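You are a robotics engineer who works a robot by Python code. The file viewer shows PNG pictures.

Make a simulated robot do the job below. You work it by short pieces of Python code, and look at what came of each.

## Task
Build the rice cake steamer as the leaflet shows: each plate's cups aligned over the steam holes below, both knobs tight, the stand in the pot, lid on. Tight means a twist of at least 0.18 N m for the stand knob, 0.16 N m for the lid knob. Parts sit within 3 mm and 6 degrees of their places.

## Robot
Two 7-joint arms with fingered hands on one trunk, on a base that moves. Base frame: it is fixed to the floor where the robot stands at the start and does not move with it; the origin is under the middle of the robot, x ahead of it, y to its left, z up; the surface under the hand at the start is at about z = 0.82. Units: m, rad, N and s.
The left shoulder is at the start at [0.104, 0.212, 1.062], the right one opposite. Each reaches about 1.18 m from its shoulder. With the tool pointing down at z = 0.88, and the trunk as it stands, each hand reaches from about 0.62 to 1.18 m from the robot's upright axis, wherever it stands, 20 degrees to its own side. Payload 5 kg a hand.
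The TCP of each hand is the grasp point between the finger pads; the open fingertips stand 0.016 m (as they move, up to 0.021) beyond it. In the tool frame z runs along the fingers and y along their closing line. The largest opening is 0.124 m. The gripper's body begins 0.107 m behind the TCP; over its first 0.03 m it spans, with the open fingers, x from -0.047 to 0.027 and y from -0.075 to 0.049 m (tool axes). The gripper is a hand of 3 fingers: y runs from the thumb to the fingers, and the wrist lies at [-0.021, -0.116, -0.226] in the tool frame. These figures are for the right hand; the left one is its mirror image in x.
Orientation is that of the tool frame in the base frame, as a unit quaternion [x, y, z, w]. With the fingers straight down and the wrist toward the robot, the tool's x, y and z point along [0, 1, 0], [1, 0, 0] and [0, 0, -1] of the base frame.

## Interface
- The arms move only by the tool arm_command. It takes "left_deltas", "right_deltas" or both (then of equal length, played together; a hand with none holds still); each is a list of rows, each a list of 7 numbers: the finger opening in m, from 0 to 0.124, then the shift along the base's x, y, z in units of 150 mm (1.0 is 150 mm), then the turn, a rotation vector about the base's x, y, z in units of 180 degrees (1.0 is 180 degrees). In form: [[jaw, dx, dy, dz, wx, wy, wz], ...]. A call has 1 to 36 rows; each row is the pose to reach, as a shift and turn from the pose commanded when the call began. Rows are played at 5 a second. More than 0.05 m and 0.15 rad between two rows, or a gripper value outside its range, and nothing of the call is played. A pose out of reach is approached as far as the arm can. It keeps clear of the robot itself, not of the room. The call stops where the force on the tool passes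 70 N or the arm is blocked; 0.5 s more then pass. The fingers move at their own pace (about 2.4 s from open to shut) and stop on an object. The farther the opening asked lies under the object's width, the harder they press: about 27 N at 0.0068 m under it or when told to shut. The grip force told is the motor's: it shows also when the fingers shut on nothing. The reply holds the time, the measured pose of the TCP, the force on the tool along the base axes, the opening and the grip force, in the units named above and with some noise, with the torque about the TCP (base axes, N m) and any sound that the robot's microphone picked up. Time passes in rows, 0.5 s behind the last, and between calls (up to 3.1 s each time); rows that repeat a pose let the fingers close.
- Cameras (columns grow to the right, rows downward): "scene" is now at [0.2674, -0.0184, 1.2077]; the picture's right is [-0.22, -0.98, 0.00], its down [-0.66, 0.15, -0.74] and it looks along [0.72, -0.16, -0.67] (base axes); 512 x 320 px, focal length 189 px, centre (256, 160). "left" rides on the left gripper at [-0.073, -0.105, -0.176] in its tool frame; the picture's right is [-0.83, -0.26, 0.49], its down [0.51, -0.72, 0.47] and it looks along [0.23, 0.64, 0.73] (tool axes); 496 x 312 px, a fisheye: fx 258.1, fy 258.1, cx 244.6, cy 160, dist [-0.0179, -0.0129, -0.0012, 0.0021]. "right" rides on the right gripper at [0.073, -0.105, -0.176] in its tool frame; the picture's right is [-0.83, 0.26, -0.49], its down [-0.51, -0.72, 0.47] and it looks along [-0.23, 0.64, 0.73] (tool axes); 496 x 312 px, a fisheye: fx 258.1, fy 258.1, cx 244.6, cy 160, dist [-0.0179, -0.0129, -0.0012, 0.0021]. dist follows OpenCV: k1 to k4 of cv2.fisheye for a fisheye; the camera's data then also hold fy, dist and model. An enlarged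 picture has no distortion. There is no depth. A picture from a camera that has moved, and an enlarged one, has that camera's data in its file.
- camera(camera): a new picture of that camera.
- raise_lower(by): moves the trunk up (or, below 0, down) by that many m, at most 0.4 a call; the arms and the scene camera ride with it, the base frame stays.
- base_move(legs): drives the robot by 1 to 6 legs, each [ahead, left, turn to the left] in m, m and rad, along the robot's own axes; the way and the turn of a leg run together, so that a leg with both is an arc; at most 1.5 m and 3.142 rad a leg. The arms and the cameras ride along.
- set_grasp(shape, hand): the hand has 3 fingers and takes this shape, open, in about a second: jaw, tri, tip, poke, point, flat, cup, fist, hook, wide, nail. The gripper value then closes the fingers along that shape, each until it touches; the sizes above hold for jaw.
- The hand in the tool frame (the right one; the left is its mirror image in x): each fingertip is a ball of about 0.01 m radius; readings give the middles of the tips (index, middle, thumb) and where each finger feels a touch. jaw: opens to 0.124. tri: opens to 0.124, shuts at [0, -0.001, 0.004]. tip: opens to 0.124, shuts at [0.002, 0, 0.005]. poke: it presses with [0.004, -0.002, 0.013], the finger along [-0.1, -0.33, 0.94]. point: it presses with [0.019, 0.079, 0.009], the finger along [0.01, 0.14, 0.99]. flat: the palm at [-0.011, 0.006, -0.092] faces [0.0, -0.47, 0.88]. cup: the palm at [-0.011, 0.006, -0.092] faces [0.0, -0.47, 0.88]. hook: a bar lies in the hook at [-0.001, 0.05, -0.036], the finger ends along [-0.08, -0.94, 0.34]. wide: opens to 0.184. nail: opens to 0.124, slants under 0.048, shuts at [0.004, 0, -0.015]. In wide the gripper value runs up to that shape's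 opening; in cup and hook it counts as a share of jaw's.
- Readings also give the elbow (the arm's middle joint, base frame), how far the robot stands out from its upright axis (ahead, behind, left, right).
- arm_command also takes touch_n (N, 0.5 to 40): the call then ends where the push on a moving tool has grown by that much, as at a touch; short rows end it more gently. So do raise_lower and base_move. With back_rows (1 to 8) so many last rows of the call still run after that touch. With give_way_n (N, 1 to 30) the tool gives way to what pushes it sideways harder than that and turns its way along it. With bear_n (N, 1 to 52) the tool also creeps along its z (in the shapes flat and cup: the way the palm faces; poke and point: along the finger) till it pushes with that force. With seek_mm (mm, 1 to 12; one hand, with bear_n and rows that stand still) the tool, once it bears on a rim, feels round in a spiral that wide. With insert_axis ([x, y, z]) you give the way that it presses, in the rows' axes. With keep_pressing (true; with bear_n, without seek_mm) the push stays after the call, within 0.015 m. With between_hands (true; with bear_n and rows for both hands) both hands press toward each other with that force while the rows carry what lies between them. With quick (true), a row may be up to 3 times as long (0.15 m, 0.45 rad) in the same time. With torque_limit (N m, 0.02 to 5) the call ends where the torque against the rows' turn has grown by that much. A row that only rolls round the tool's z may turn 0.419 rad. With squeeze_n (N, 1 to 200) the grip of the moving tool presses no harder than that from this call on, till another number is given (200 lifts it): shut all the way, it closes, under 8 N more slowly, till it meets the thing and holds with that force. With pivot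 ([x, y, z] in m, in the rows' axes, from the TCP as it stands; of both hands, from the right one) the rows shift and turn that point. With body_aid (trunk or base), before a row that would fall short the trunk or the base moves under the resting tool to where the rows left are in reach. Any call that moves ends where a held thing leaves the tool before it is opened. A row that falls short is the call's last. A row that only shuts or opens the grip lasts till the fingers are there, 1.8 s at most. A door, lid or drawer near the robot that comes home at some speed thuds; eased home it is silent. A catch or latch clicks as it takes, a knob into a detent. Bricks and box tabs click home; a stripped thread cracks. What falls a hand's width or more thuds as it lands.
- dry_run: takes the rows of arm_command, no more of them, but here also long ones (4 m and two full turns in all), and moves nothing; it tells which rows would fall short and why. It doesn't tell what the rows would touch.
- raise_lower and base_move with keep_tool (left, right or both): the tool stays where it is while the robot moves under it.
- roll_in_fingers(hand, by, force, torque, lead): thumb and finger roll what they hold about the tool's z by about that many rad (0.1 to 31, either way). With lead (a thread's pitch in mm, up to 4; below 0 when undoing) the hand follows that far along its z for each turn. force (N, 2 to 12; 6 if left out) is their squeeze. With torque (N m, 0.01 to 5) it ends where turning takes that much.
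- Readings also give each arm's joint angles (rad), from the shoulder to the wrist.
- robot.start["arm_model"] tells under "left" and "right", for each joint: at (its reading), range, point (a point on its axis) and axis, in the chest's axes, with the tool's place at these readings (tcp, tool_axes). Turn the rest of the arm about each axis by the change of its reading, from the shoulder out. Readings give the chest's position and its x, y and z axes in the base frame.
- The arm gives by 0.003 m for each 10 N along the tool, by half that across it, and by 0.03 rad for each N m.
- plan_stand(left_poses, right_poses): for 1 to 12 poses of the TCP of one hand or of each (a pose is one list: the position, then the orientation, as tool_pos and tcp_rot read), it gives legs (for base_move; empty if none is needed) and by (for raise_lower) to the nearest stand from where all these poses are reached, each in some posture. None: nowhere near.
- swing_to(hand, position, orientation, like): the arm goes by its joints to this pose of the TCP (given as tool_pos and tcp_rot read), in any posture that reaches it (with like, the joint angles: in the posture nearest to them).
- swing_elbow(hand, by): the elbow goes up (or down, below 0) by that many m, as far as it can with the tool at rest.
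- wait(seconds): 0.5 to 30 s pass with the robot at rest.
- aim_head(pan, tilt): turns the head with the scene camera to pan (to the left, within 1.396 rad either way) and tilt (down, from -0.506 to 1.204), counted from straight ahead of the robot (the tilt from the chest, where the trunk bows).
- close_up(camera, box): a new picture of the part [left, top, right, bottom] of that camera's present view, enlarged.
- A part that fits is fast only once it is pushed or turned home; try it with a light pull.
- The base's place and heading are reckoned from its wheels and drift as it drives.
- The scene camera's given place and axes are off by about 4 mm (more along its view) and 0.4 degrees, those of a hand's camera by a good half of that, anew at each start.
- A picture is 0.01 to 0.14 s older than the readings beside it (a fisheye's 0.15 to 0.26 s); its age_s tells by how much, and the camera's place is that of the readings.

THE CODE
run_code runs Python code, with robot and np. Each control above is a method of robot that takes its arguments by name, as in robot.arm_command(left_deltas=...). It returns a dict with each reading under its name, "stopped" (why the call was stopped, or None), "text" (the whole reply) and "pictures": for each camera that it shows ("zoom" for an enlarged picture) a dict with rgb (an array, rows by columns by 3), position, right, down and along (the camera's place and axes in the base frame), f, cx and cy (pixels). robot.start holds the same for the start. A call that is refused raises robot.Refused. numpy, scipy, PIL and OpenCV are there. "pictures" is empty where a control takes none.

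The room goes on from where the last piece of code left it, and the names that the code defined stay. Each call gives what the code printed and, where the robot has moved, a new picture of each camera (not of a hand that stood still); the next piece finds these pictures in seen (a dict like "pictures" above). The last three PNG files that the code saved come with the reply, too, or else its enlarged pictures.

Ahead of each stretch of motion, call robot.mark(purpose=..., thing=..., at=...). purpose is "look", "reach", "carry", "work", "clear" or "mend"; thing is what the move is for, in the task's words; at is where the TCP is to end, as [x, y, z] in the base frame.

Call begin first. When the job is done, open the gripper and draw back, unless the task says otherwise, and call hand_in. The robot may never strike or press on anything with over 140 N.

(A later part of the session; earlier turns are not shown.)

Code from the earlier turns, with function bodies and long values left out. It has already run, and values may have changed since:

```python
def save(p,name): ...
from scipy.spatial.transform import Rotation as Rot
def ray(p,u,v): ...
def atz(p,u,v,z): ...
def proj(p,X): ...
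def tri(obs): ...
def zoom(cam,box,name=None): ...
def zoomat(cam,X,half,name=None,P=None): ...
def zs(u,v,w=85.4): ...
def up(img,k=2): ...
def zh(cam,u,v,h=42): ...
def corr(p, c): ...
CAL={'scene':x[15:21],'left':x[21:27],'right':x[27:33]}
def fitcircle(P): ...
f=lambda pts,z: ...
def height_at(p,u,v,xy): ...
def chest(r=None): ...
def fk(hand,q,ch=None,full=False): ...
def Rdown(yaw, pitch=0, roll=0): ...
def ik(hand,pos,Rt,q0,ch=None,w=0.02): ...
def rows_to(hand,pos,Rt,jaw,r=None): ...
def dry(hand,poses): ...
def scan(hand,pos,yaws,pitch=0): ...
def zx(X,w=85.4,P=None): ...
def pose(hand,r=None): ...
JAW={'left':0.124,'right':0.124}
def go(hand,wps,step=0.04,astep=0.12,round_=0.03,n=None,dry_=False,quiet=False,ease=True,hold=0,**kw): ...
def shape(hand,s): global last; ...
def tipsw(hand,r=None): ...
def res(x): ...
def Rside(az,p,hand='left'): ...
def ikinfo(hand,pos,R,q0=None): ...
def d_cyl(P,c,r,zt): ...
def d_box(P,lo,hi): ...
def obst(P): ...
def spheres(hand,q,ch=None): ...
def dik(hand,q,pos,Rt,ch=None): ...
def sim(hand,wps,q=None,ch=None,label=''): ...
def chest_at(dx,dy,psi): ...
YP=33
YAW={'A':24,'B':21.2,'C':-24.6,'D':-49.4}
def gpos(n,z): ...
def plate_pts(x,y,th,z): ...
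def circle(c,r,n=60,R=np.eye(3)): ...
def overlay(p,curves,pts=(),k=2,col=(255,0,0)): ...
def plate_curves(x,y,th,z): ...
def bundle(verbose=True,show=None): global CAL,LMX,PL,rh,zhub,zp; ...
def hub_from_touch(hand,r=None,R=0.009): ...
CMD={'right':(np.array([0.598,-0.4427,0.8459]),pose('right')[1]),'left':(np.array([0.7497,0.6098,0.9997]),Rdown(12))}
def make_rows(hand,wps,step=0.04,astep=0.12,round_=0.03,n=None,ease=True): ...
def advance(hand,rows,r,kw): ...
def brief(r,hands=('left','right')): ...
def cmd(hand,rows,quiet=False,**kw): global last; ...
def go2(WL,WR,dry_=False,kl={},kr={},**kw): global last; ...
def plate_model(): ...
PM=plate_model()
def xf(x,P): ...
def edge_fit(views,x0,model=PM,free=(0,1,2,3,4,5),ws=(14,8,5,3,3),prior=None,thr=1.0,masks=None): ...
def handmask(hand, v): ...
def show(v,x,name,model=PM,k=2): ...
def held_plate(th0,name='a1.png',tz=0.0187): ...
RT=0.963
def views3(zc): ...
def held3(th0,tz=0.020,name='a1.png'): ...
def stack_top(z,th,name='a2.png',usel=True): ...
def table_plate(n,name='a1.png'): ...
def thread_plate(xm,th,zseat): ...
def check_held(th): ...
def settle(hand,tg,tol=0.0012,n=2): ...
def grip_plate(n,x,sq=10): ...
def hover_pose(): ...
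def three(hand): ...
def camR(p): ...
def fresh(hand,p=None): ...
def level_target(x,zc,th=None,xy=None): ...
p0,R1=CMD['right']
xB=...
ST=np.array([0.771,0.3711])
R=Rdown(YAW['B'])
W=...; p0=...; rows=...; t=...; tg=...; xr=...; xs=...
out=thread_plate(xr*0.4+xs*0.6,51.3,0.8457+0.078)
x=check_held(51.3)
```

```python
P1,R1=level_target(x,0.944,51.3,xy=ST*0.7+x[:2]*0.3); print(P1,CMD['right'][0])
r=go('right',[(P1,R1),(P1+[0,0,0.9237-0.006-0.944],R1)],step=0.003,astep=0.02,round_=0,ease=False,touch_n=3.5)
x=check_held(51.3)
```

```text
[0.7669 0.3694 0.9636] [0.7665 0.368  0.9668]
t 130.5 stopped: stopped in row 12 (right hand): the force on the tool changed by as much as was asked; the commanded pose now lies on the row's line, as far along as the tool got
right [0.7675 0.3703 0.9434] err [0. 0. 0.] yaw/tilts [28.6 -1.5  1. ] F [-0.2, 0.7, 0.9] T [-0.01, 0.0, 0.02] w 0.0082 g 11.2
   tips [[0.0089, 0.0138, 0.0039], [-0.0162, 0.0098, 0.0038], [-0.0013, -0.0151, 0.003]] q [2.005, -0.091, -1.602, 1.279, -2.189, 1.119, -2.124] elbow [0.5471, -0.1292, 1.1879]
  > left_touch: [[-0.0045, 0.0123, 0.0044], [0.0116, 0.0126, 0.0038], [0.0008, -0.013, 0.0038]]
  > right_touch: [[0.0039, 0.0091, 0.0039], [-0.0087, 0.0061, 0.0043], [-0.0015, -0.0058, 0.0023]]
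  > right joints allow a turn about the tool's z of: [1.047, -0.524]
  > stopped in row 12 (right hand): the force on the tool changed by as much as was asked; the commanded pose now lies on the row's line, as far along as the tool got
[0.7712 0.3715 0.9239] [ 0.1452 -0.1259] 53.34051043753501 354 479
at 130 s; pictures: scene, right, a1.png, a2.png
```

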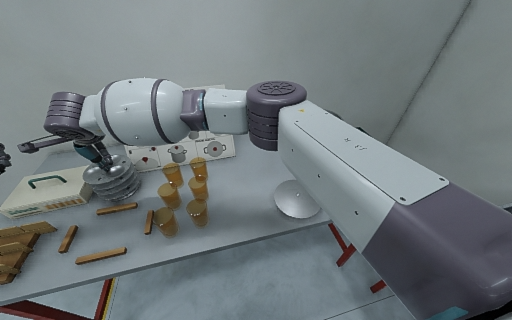

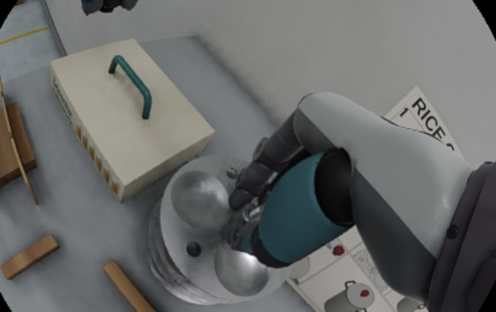

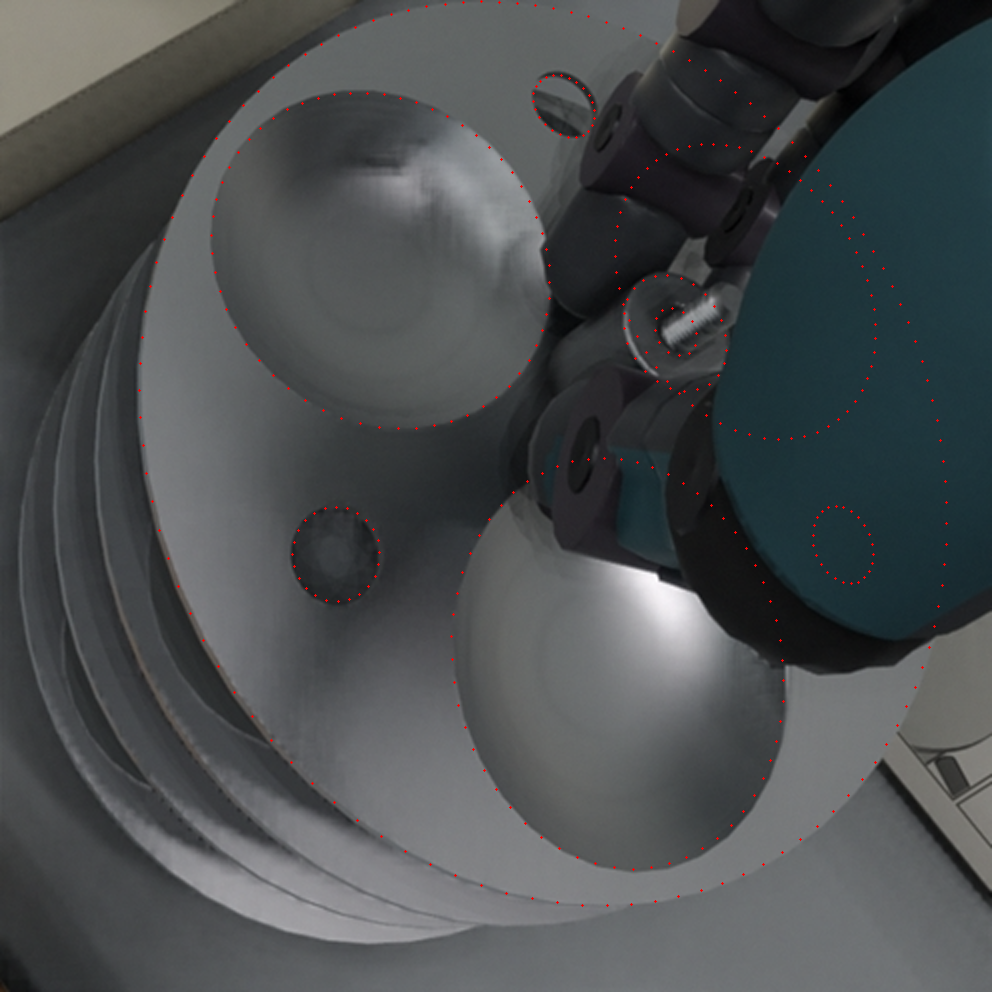

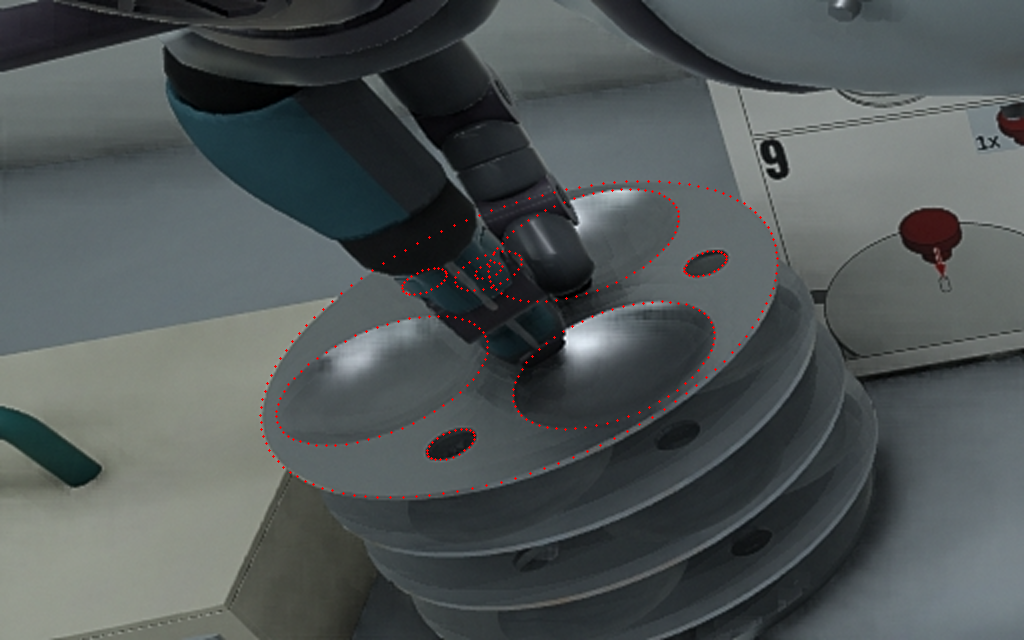

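```python
ST=np.array([0.7711,0.3713])
robot.mark(purpose='clear',thing='fourth plate',at=[0.62,-0.22,1.04])
r=cmd('right',[[0.04,0,0,0,0,0,0]],quiet=True)
c,a=hub_from_touch('left',R=0.0143); print(c,a)
KOFF=np.r_[c,0.0178]
YK=62
Rk=Rdown(YK); tgk=np.r_[ST,RT+0.012]-Rk@KOFF; print(tgk)
p0,R1=CMD['right']
WR=[(p0+[0,0,0.07],Rdown(28),0.045),([0.72,0.10,1.04],Rdown(18)),([0.62,-0.22,1.04],Rdown(5),0.06)]
pl=CMD['left'][0]
WL=[([0.76,0.50,1.012],Rdown(35),0.0),([tgk[0],tgk[1]+0.01,1.01],Rk),(tgk,Rk)]
q=sim('left',WL); sim('left',[(tgk,Rdown(30)),(tgk,Rdown(0)),(tgk,Rdown(-15))],q=q); sim('left',[(tgk,Rdown(80)),(tgk,Rdown(100))],q=q)
sim('right',WR)
```

```text
[0.0037 0.0013] [ 129.   59. -101.]
[0.7737 0.3684 0.9928]
 [0.76  0.5   1.012] err 0.0002 dq 0.15 margin 0.53 j6 elbow [0.26 0.65 1.19] q [ 1.85  1.24 -1.25  1.81 -2.21  1.43 -1.97] {}
 [0.774 0.378 1.01 ] err 0.0001 dq 0.12 margin 0.11 j5 elbow [0.38 0.58 1.17] q [ 1.88  0.95 -1.27  1.8  -2.29  1.9  -1.4 ] {}
 [0.774 0.368 0.993] err 0.0000 dq 0.03 margin 0.12 j5 elbow [0.38 0.58 1.16] q [ 1.86  0.94 -1.28  1.8  -2.31  1.89 -1.37] {}
 [0.774 0.368 0.993] err 0.0000 dq 0.08 margin 0.18 j5 elbow [0.33 0.62 1.17] q [ 1.85  1.08 -1.28  1.89 -2.27  1.51 -1.85] {}
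 [0.774 0.368 0.993] err 0.0000 dq 0.10 margin 0.56 j5 elbow [0.29 0.64 1.17] q [ 1.83  1.16 -1.27  1.86 -2.06  1.18 -2.4 ] {}
 [0.774 0.368 0.993] err 0.0000 dq 0.12 margin 0.26 j6 elbow [0.29 0.64 1.18] q [ 1.83  1.18 -1.26  1.81 -1.88  1.07 -2.75] {}
 [0.774 0.368 0.993] err 0.0000 dq 0.10 margin 0.06 j5 elbow [0.41 0.56 1.22] q [ 2.08  0.88 -1.57  1.71 -2.11  1.94 -1.02] {}
 [0.774 0.368 0.993] err 0.0000 dq 0.10 margin 0.03 j5 elbow [0.43 0.53 1.26] q [ 2.23  0.8  -1.8   1.58 -1.86  1.97 -0.69] {}
 [0.768 0.37  1.013] err 0.0000 dq 0.04 margin 0.30 j1 elbow [ 0.55 -0.13  1.22] q [ 2.09 -0.1  -1.54  1.26 -2.08  1.2  -2.18] {}
 [0.72 0.1  1.04] err 0.0000 dq 0.08 margin 0.36 j1 elbow [ 0.52 -0.39  1.24] q [ 2.12  0.45 -1.52  1.88 -2.1   1.35 -1.97] {}
 [ 0.62 -0.22  1.04] err 0.0000 dq 0.06 margin 0.20 j3 elbow [ 0.29 -0.64  1.23] q [ 2.12  1.17 -1.5   2.32 -2.05  1.34 -2.03] {}
at 132 s; pictures: scene, right
```

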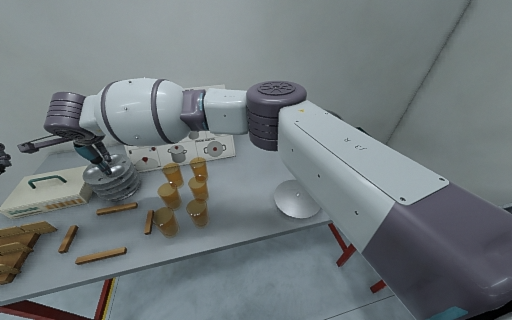

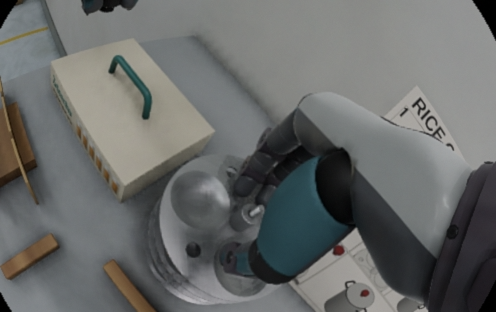

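```python
r=go('right',[(p0+[0,0,0.05],Rdown(28),0.045),(p0+[-0.005,-0.02,0.08],Rdown(28),0.045)],round_=0.015,step=0.025)
pl,Rl=fresh('left'); Pr=robot.camera(camera='right')['pictures']['right']; u,v=proj(Pr,pl+Rl@[0.0035,0.001,0.008])[0]; print(u,v)
vk=corr(zoom('right',[u-25,max(v-25,0),u+25,max(v-25,0)+50]),CAL['right'])
def knob_curves(c,R,top=-0.0008):
    return [circle(c+R@[0,0,z],r,40,R) for z,r in [(top+0.002,0.015),(top+0.0115,0.015),(0.0178,0.0095)]]
save(overlay(vk,knob_curves(pl+Rl@[0.0037,0.0013,0],Rl)),'a1.png')
vk2=corr(zoom('left',[215,185,270,240]),CAL['left']); save(overlay(vk2,knob_curves(pl+Rl@[0.0037,0.0013,0],Rl),pts=[pl+Rl@[0.0037,0.0013,-0.0005]]),'a2.png')
```

```text
t 134.1 stopped: None
right [0.7618 0.3508 1.0203] err [-0.7  0.5 -3.1] yaw/tilts [28.2 -0.3  0.1] F [0.9, -1.5, -0.1] T [0.01, -0.01, 0.01] w 0.0432 g 0.0
   tips [[0.0085, 0.0311, 0.0054], [-0.0157, 0.0319, 0.0047], [0.0, -0.0326, 0.0042]] q [2.096, -0.056, -1.541, 1.326, -2.084, 1.211, -2.159] elbow [0.5493, -0.1501, 1.2307]
  > left_touch: [[-0.005, 0.0128, 0.0044], [0.011, 0.013, 0.0046], [0.0008, -0.0129, 0.0034]]
  > right joints allow a turn about the tool's z of: [1.222, -0.524]
94.42871892311075 42.511708497242765
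at 134 s; pictures: scene, right, a1.png, a2.png
```

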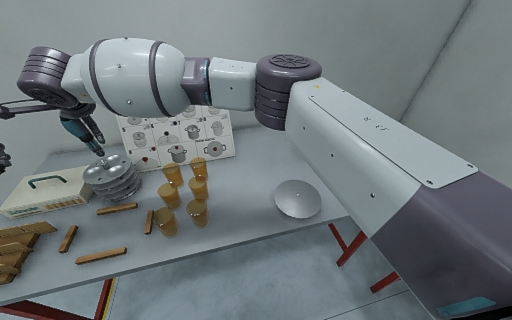

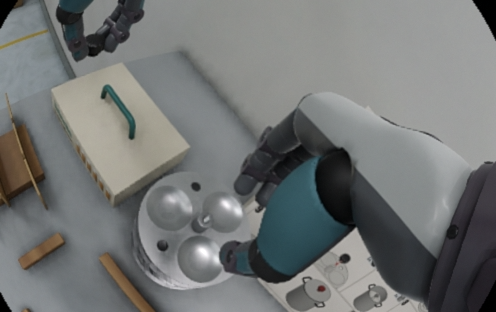

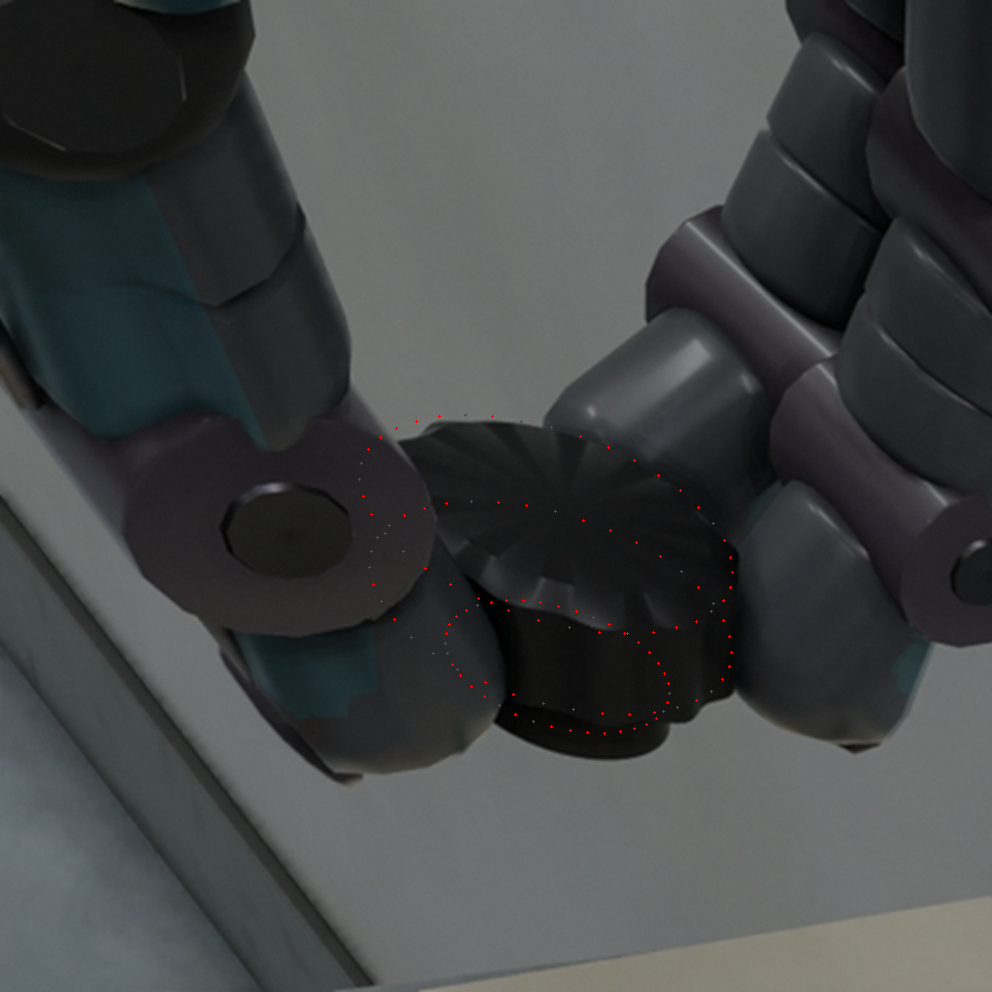

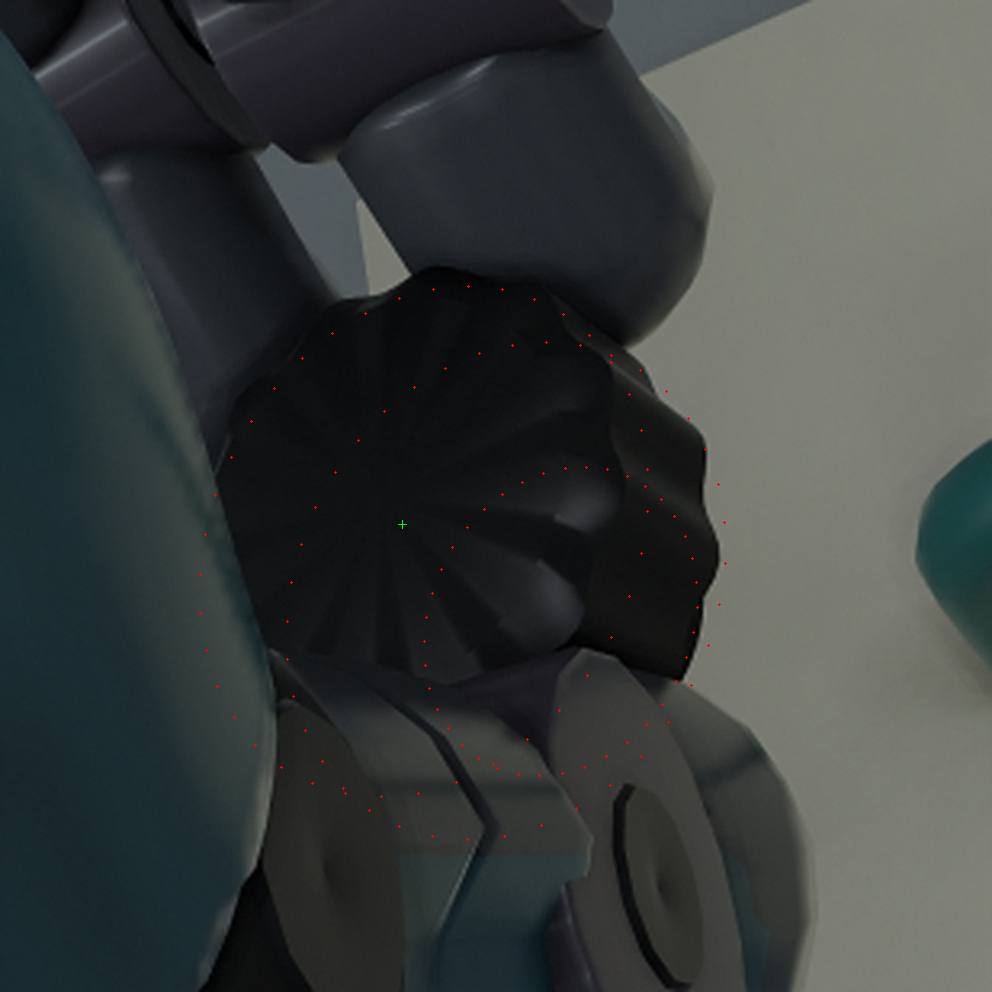

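```python
KOFF=np.array([0.0037,0.001,0.019]); tgk=np.r_[ST,RT+0.011]-Rk@KOFF
WR=[([0.72,0.10,1.04],Rdown(18)),([0.63,-0.20,1.04],Rdown(5),0.06)]
WL=[([0.76,0.50,1.012],Rdown(35),0.0),([tgk[0],tgk[1]+0.012,1.008],Rk),(tgk,Rk)]
RR_=make_rows('right',WR,step=0.038); LL_=make_rows('left',WL,step=0.028,astep=0.1,round_=0.02)
LL_=[[0.0]*7]*5+LL_; n=max(len(LL_),len(RR_)); LL_+=[LL_[-1]]*(n-len(LL_)); RR_+=[RR_[-1]]*(n-len(RR_))
t=robot.dry_run(left_deltas=LL_,right_deltas=RR_)['text']; print(n,t)
if 'every row is in reach' in t:
    robot.mark(purpose='carry',thing='black stand knob',at=[float(v) for v in tgk])
    last=robot.arm_command(left_deltas=LL_,right_deltas=RR_); advance('left',LL_,last,{}); advance('right',RR_,last,{}); brief(last)
```

```text
18 every row is in reach
left fingertips at the last pose, as now bent (base frame): [[0.79, 0.383, 0.987], [0.77, 0.395, 0.987], [0.764, 0.351, 0.989]]
right fingertips at the last pose, as now bent (base frame): [[0.66, -0.188, 1.033], [0.663, -0.213, 1.033], [0.597, -0.203, 1.034]]
t 138.2 stopped: None
left [0.7737 0.3722 0.9922] err [-0.2  3.5 -0.8] yaw/tilts [61.8  0.2  0.3] F [0.3, 0.0, 0.5] T [0.01, 0.0, -0.01] w 0.022 g 6.3
   tips [[-0.009, 0.0185, 0.0055], [0.0159, 0.0185, 0.0045], [-0.0005, -0.0223, 0.0031]] q [1.854, 0.942, -1.283, 1.803, -2.313, 1.887, -1.379] elbow [0.3796, 0.5769, 1.1605]
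right [ 0.629  -0.1997  1.0366] err [-1.   0.3 -3.4] yaw/tilts [ 5.  -0.1 -0.4] F [0.4, 0.1, 0.4] T [0.0, -0.02, 0.0] w 0.0586 g 0.0
   tips [[0.0094, 0.0387, 0.0053], [-0.0161, 0.04, 0.0046], [-0.0001, -0.0401, 0.0042]] q [2.122, 1.115, -1.515, 2.3, -2.075, 1.349, -1.995] elbow [0.3212, -0.6242, 1.2335]
  > left_touch: [[-0.0054, 0.0119, 0.0039], [0.0107, 0.0117, 0.0047], [0.0007, -0.0141, 0.0016]]
  > left joints allow a turn about the tool's z of: [1.396, -4.538]
  > right joints allow a turn about the tool's z of: [5.411, -0.698]
at 138 s; pictures: scene, right, left
```

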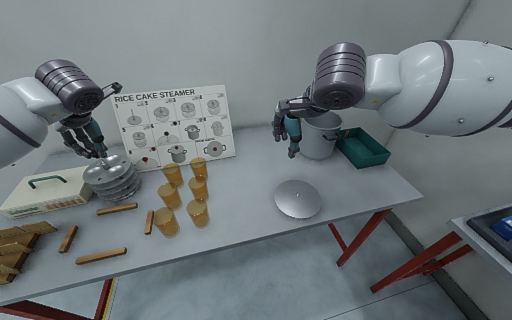

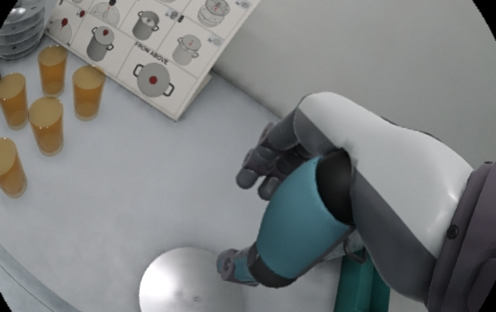

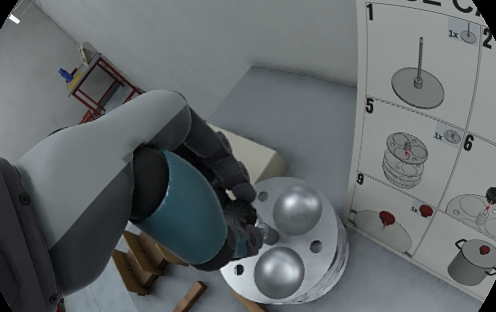

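```python
pl,Rl=fresh('left'); print(pl,CMD['left'][0])
vl=corr(zoom('left',[215,165,355,305]),CAL['left']); vs=corr(zx([*ST,0.955],85.4),CAL['scene'])
xl,n,N=edge_fit([vl],np.r_[ST,0.9238,0,0,np.radians(53.3)],free=(0,1,2,5),masks=[handmask('left',vl)]); print('left',xl[:3],np.degrees(xl[5]),n,N)
xs4,n,N=edge_fit([vs],np.r_[ST,0.9238,0,0,np.radians(53.3)],free=(0,1,5),masks=[handmask('left',vs)]); print('scene',xs4[:3],np.degrees(xs4[5]),n,N)
kc=pl+Rl@[0.0037,0.001,0]; print('knob',kc,pl+Rl@KOFF)
save(overlay(vl,[xf(xl,PM[0])]+knob_curves(kc,Rl),pts=[[*xl[:2],RT]]),'a1.png')
save(overlay(vs,[xf(xs4,PM[0])]+knob_curves(kc,Rl),pts=[[*xs4[:2],RT]]),'a2.png')
```

```text
[0.7739 0.3716 0.9925] [0.7739 0.3687 0.993 ]
left [0.7698 0.3719 0.9237] 53.34596926713432 230 262
scene [0.7714 0.3716 0.9238] 53.46543761508957 301 383
knob [0.7711 0.3742 0.9925] [0.7711 0.3743 0.9735]
at 138 s; pictures: a1.png, a2.png
```

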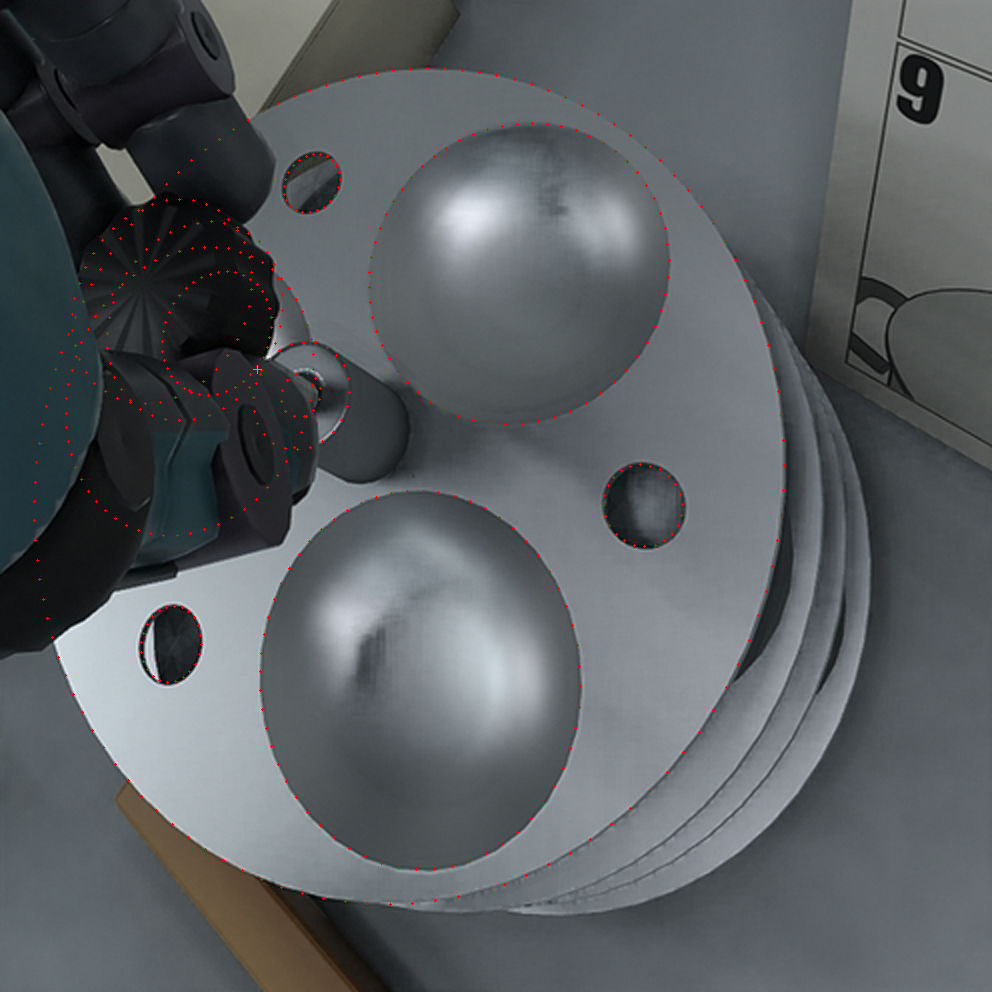

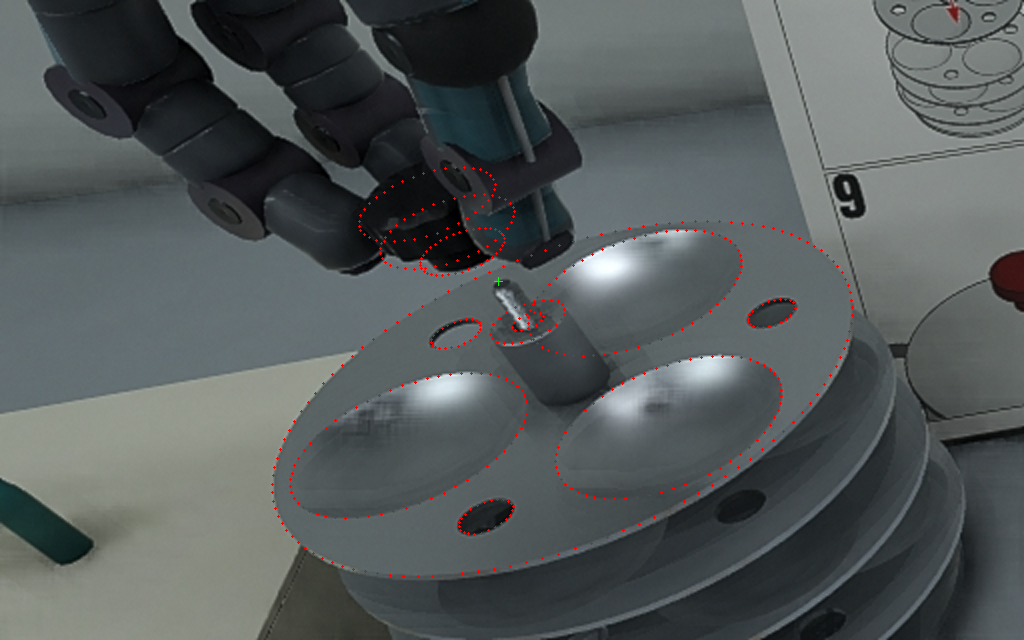

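```python
goal=pl+[-0.0007,-0.0026,0]
robot.mark(purpose='work',thing='black stand knob',at=[float(goal[0]),float(goal[1]),0.975])
r=go('left',[(CMD['left'][0]+[-0.0007,-0.001,-0.007],Rk)],n=4,ease=False)
e=fresh('left')[0]-goal; print('xy err',e[:2])
```

```text
t 139.5 stopped: None
left [0.7723 0.3694 0.9857] err [-0.9  1.7 -0.3] yaw/tilts [61.8  0.2  0.3] F [1.0, 1.2, 0.3] T [0.0, 0.0, 0.01] w 0.022 g 6.3
   tips [[-0.009, 0.0185, 0.0055], [0.0159, 0.0185, 0.0045], [-0.0005, -0.0223, 0.0031]] q [1.843, 0.942, -1.286, 1.806, -2.318, 1.881, -1.37] elbow [0.3793, 0.5813, 1.1594]
  > left_touch: [[-0.0046, 0.0113, 0.0043], [0.011, 0.0121, 0.004], [0.0009, -0.0137, 0.0018]]
  > left joints allow a turn about the tool's z of: [1.396, -4.538]
xy err [-0.0005 -0.0001]
at 140 s; pictures: scene, left
```

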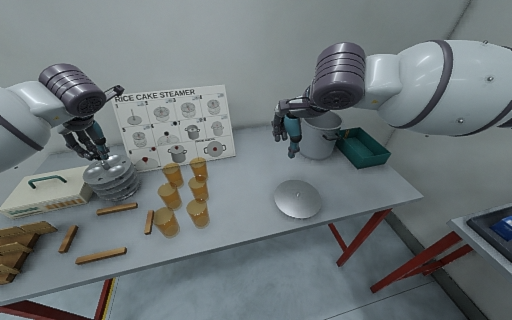

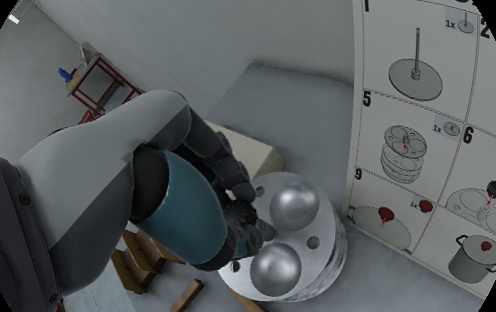

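```python
r=go('left',[(CMD['left'][0]+[0.0002,0.0003,-0.02],Rk)],step=0.0015,ease=False,touch_n=3,squeeze_n=12)
pl,Rl=fresh('left'); kc=pl+Rl@[0.0037,0.001,0]; print(pl,kc)
vs=corr(zx([*ST,0.955],60),CAL['scene'])
save(up(vs['rgb']),'a2.png')
```

```text
t 142.7 stopped: stopped in row 13 (left hand): the force on the tool changed by as much as was asked; the commanded pose now lies on the row's line, as far along as the tool got
left [0.7727 0.3686 0.9713] err [0. 0. 0.] yaw/tilts [61.8  0.1  0.4] F [0.2, -0.1, 0.1] T [0.02, 0.02, 0.01] w 0.0214 g 9.6
   tips [[-0.008, 0.0186, 0.0042], [0.0159, 0.0185, 0.0045], [-0.0005, -0.0223, 0.0031]] q [1.826, 0.942, -1.295, 1.805, -2.332, 1.866, -1.36] elbow [0.3785, 0.5791, 1.1555]
  > left_touch: [[-0.0049, 0.0117, 0.0038], [0.0121, 0.0121, 0.0042], [0.0003, -0.0142, 0.0019]]
  > left joints allow a turn about the tool's z of: [1.396, -4.538]
  > stopped in row 13 (left hand): the force on the tool changed by as much as was asked; the commanded pose now lies on the row's line, as far along as the tool got
[0.7725 0.3693 0.971 ] [0.7697 0.3719 0.971 ]
at 143 s; pictures: scene, left, a2.png
```

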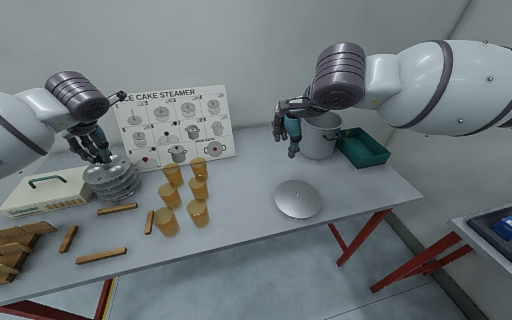

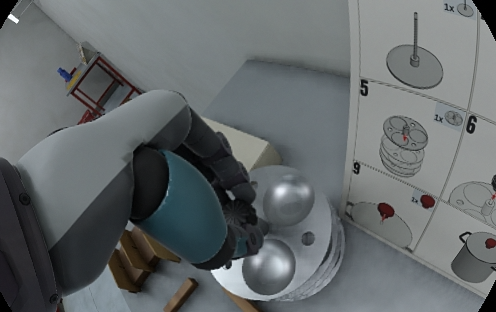

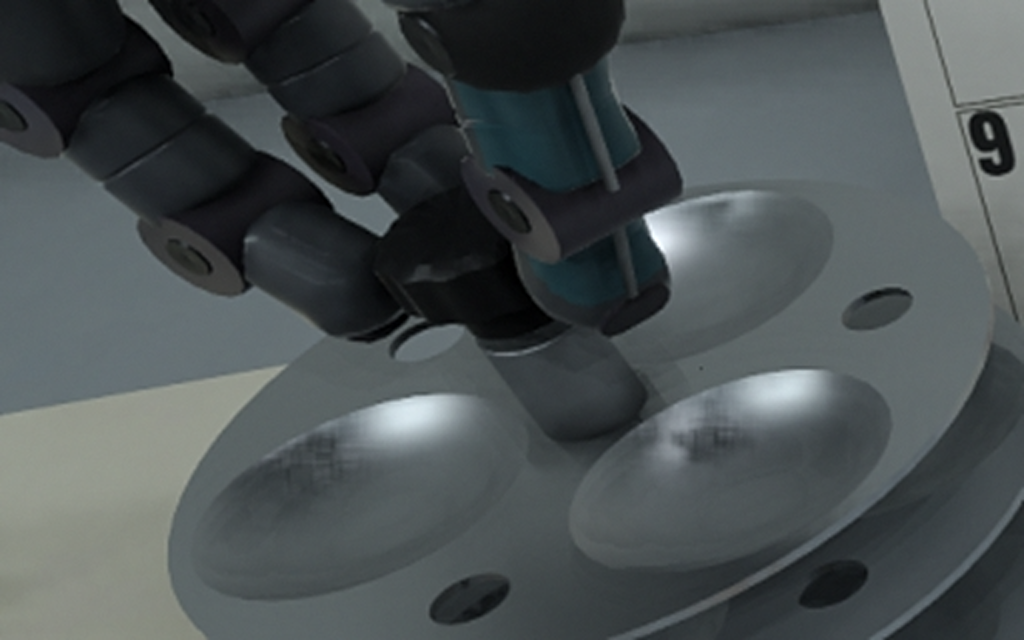

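```python
def turn(hand,deg,off,jaw=0.0,rate=8,pre=2,post=1,**kw):
    pp,RR=fresh(hand); piv=RR@np.array(off); n=int(np.ceil(abs(deg)/rate))
    v=np.ones(n+2); v[0]=v[-1]=0.4; u=np.cumsum(v)/v.sum()
    rows=[[jaw,0,0,0,0,0,0]]*pre+[[jaw,0,0,0,0,0,float(deg*t/180)] for t in u]; rows+=[rows[-1]]*post
    c0=CMD[hand]; r=cmd(hand,rows,pivot=[float(x) for x in piv],**kw)
    if not (r['stopped'] or 'bear_n' in kw):
        Rz=Rot.from_euler('z',deg,degrees=True).as_matrix(); CMD[hand]=(c0[0]+piv-Rz@piv,Rz@c0[1])
    return r
r=turn('left',-68,[0.0036,0.001,0],bear_n=4,torque_limit=0.15)
pl,Rl=fresh('left'); print(pl+Rl@[0.0037,0.001,0])
vs=corr(zx([*ST,0.955],60),CAL['scene']); save(up(vs['rgb']),'a2.png')
vl=corr(zoom('left',[205,165,345,305]),CAL['left'])
xl,n,N=edge_fit([vl],np.r_[ST,0.9238,0,0,np.radians(53.3)],free=(0,1,2,5),masks=[handmask('left',vl)]); print('left',xl[:3],np.degrees(xl[5]),n,N); show(vl,xl,'a1.png')
```

```text
t 145.7 stopped: None
left [0.7691 0.368  0.9695] err [0. 0. 0.] yaw/tilts [-5.8 -0.5  0.1] F [1.1, -1.6, 5.2] T [-0.01, -0.05, 0.02] w 0.0208 g 12.2
   tips [[-0.0094, 0.0181, 0.0053], [0.0158, 0.0195, 0.0039], [-0.001, -0.0212, 0.0038]] q [1.78, 1.182, -1.264, 1.859, -2.037, 1.091, -2.51] elbow [0.2816, 0.6407, 1.1662]
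  > left_touch: [[-0.0044, 0.0127, 0.0051], [0.0125, 0.0122, 0.0037], [0.0016, -0.014, 0.0015]]
  > left joints allow a turn about the tool's z of: [0.349, -5.76]
[0.769  0.3732 0.97  ]
left [0.7707 0.3739 0.9238] 51.88897683435104 191 226
at 146 s; pictures: scene, left, a2.png, a1.png
```

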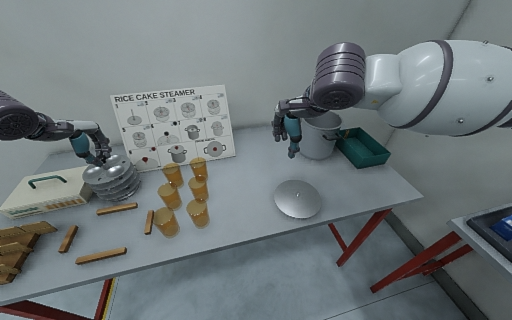

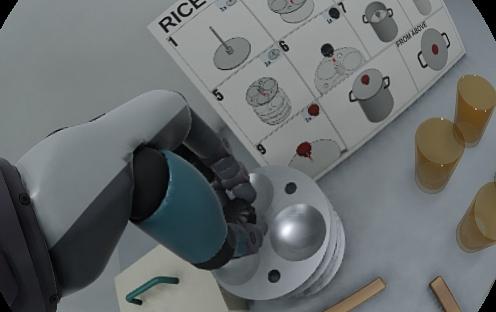

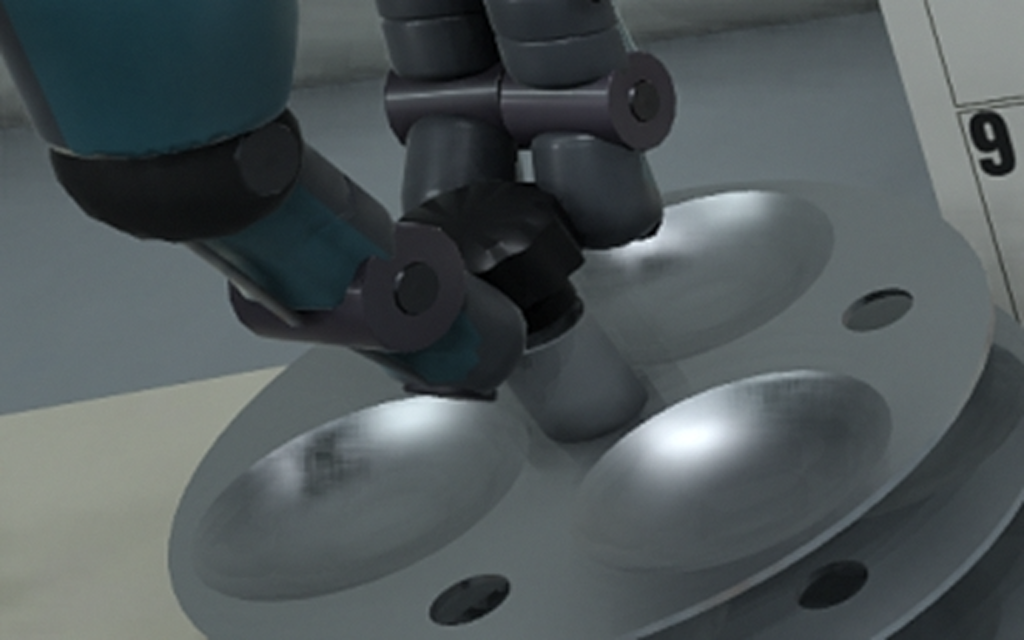

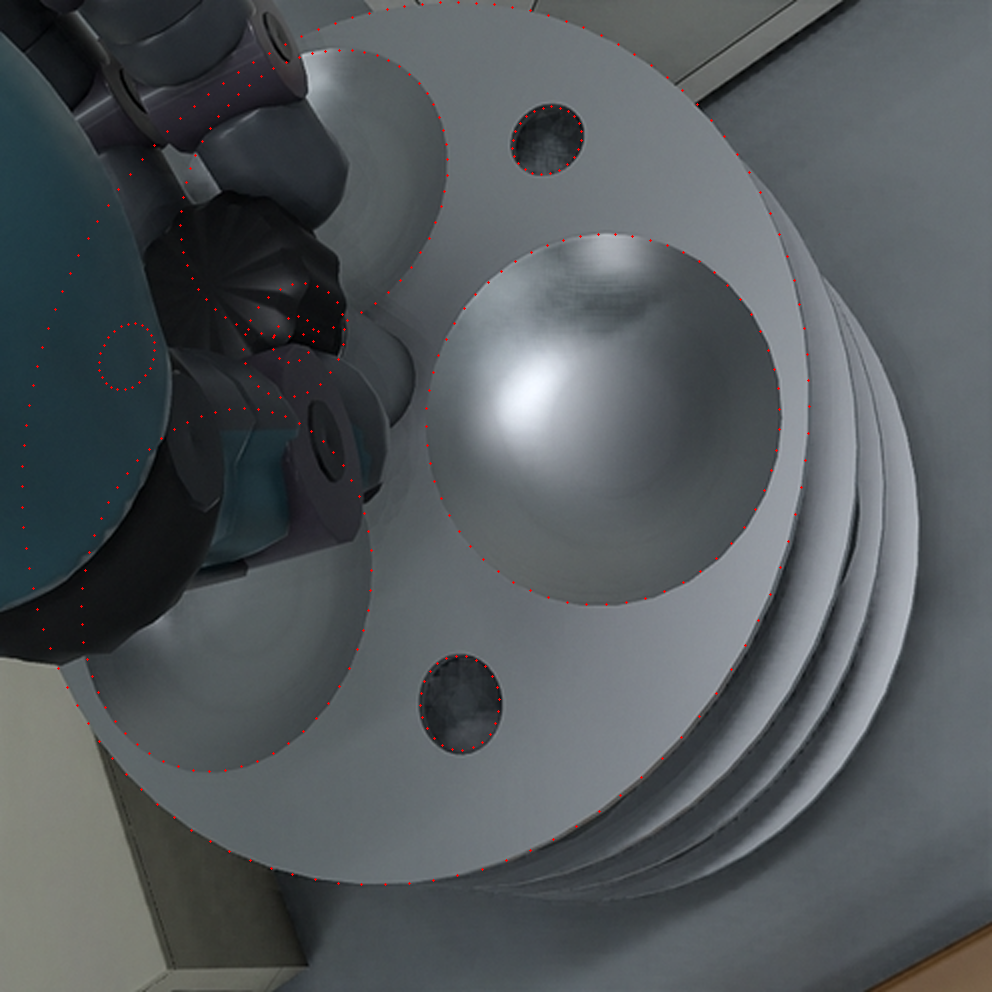

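```python
KC=np.array([0.7703,0.3724]); YR=15
r=cmd('left',[[0.045,0,0,0,0,0,0]],quiet=True)
Rr=Rdown(YR); tr=np.r_[KC,0.9675]-Rr@np.array([-0.0012,0,0])
r=go('left',[(tr+[0,0,0.028],Rr,0.045)],n=6,quiet=True)
shape('left','tip')
r=go('left',[(tr+[0,0,0.022],Rr,0.05),(tr,Rr,0.04)],n=8,round_=0)
pl,Rl=fresh('left')
vl=corr(zoom('left',[205,165,345,305]),CAL['left'])
xl,n,N=edge_fit([vl],np.r_[ST,0.9238,0,0,np.radians(52)],free=(0,1,2,5),masks=[handmask('left',vl)]); print('left',xl[:3],np.degrees(xl[5]),n,N,'axis in tool',Rl.T@(np.r_[xl[:2],pl[2]]-pl)); show(vl,xl,'a1.png')
vs=corr(zx([*ST,0.955],60),CAL['scene']); save(up(vs['rgb']),'a2.png')
```

```text
t 149.9 stopped: None
left [0.7696 0.3747 0.9941] err [-0.4  1.1 -1.4] yaw/tilts [14.8  0.5 -0.2] F [0.4, -0.7, -0.7] T [0.04, -0.01, 0.04] w 0.1139 g 0.1
   tips [[-0.0005, 0.067, 0.0042], [0.0134, -0.0051, -0.0533], [-0.0003, -0.0715, 0.0019]] q [1.813, 1.138, -1.244, 1.89, -2.18, 1.339, -2.122] elbow [0.3044, 0.6313, 1.1711]
t 152.1 stopped: None
left [0.7711 0.374  0.9651] err [ 1.1  0.4 -2.4] yaw/tilts [14.8  0.5 -0.2] F [0.6, -0.7, -0.2] T [-0.01, -0.03, 0.0] w 0.0417 g 0.0
   tips [[-0.0003, 0.0286, 0.0046], [0.0122, -0.0043, -0.0568], [0.0003, -0.0307, 0.0036]] q [1.775, 1.138, -1.257, 1.888, -2.213, 1.3, -2.105] elbow [0.2969, 0.6293, 1.1604]
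  > left joints allow a turn about the tool's z of: [0.698, -5.411]
left [0.7716 0.3728 0.9234] 53.13507850208963 166 217 axis in tool [-0.0024  0.0017 -0.    ]
at 152 s; pictures: scene, left, a1.png, a2.png
```

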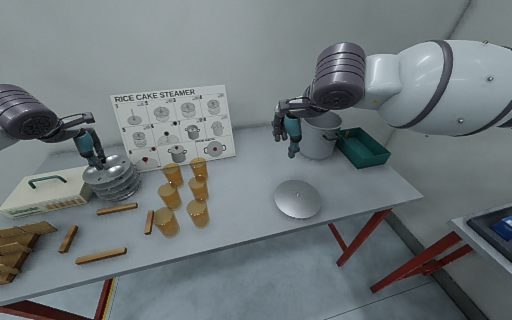

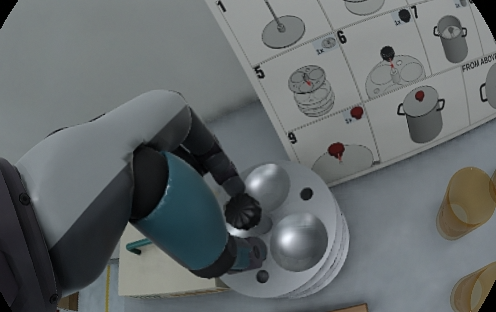

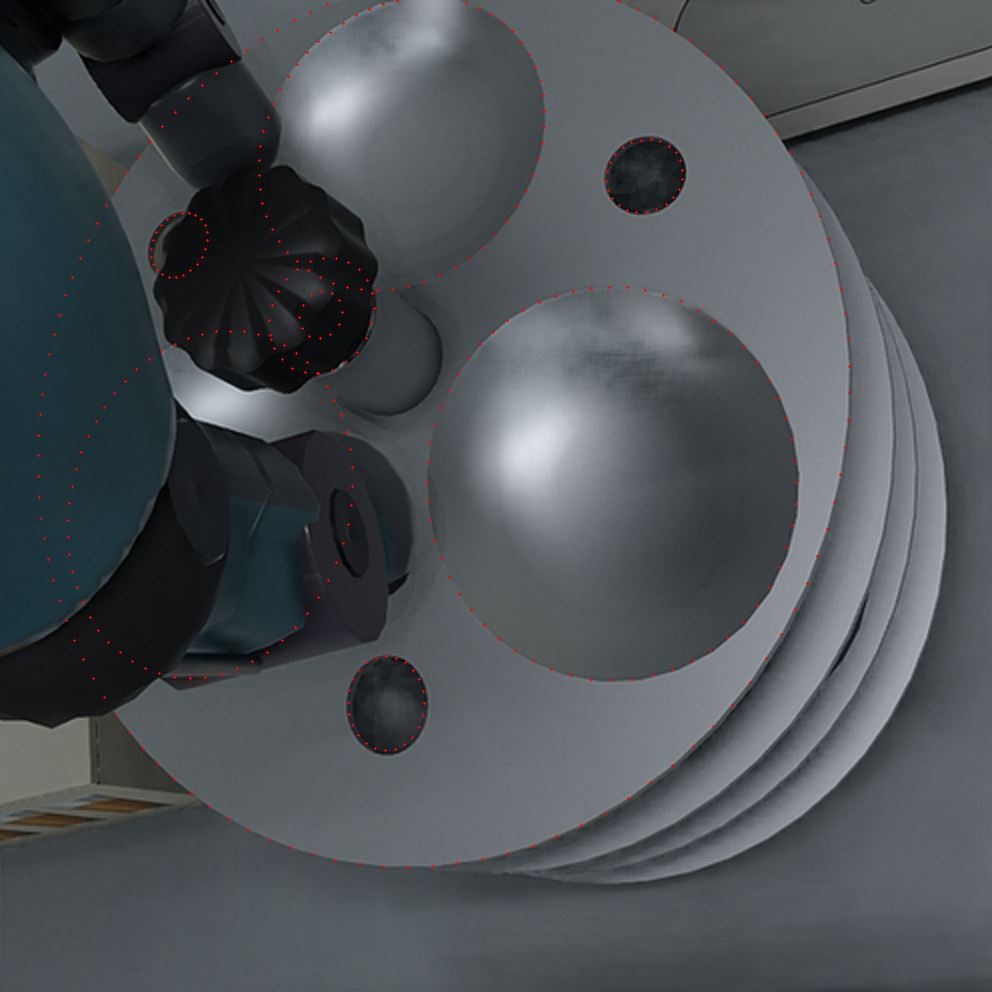

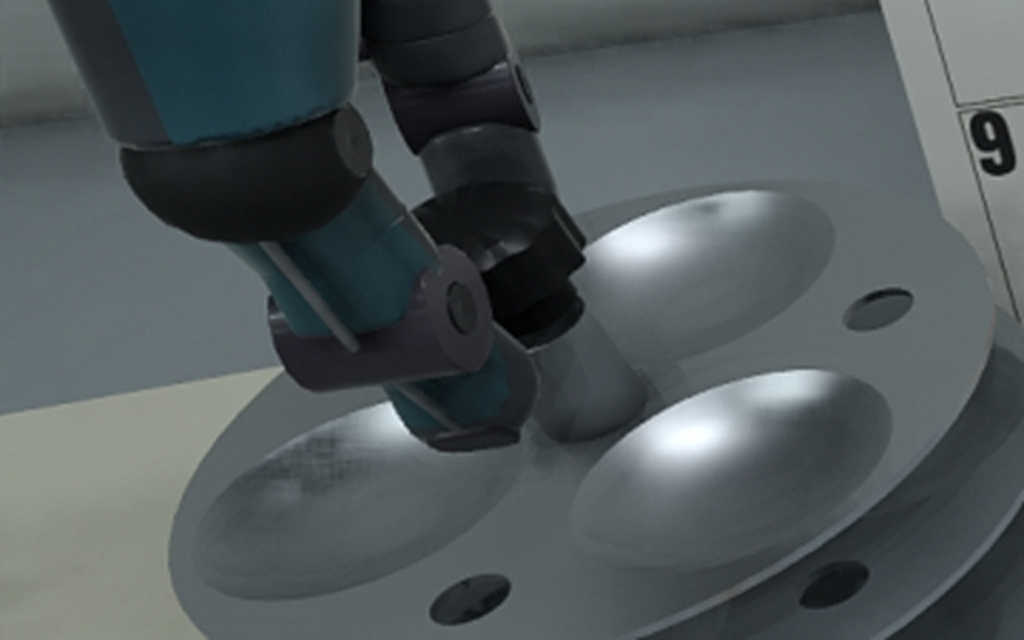

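```python
def roll(hand,by,**kw):
    global last
    last=robot.roll_in_fingers(hand=hand,by=by,**kw); CMD[hand]=pose(hand); JAW[hand]=last[hand+'_gripper_width']; brief(last,(hand,)); return last
def look_stack(th=52.5):
    pl,Rl=fresh('left')
    vl=corr(zoom('left',[205,165,345,305]),CAL['left'])
    xl,n,N=edge_fit([vl],np.r_[ST,0.9238,0,0,np.radians(th)],free=(0,1,2,5),masks=[handmask('left',vl)]); print('top plate',xl[:3],np.degrees(xl[5]),n,N,'axis in tool',Rl.T@(np.r_[xl[:2],pl[2]]-pl)); show(vl,xl,'a1.png')
    vs=corr(zx([*ST,0.925],85.4),CAL['scene']); save(up(vs['rgb']),'a2.png'); return xl
r=roll('left',3.2,force=5,torque=0.09,lead=1.0)
xl=look_stack()
```

```text
t 169.1 stopped: None
left [0.7693 0.3739 0.9658] err [0. 0. 0.] yaw/tilts [14.8  0.5 -0.2] F [-0.5, -0.2, 0.1] T [-0.05, -0.02, 0.02] w 0.0322 g 0.1
   tips [[-0.0028, 0.0268, 0.0055], [0.0126, -0.0042, -0.0592], [0.0006, -0.0273, 0.004]] q [1.773, 1.138, -1.257, 1.887, -2.215, 1.3, -2.103] elbow [0.2969, 0.6293, 1.1604]
  > left_mean force: [0.49, -0.01, -0.05]
  > right_mean force: [0.08, -0.14, 0.23]
  > fingers rolled: 3.176
  > strokes: 7
top plate [0.7702 0.3732 0.9233] 52.621845460600476 173 221 axis in tool [-0.0023  0.0008 -0.    ]
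at 169 s; pictures: scene, left, a1.png, a2.png
```

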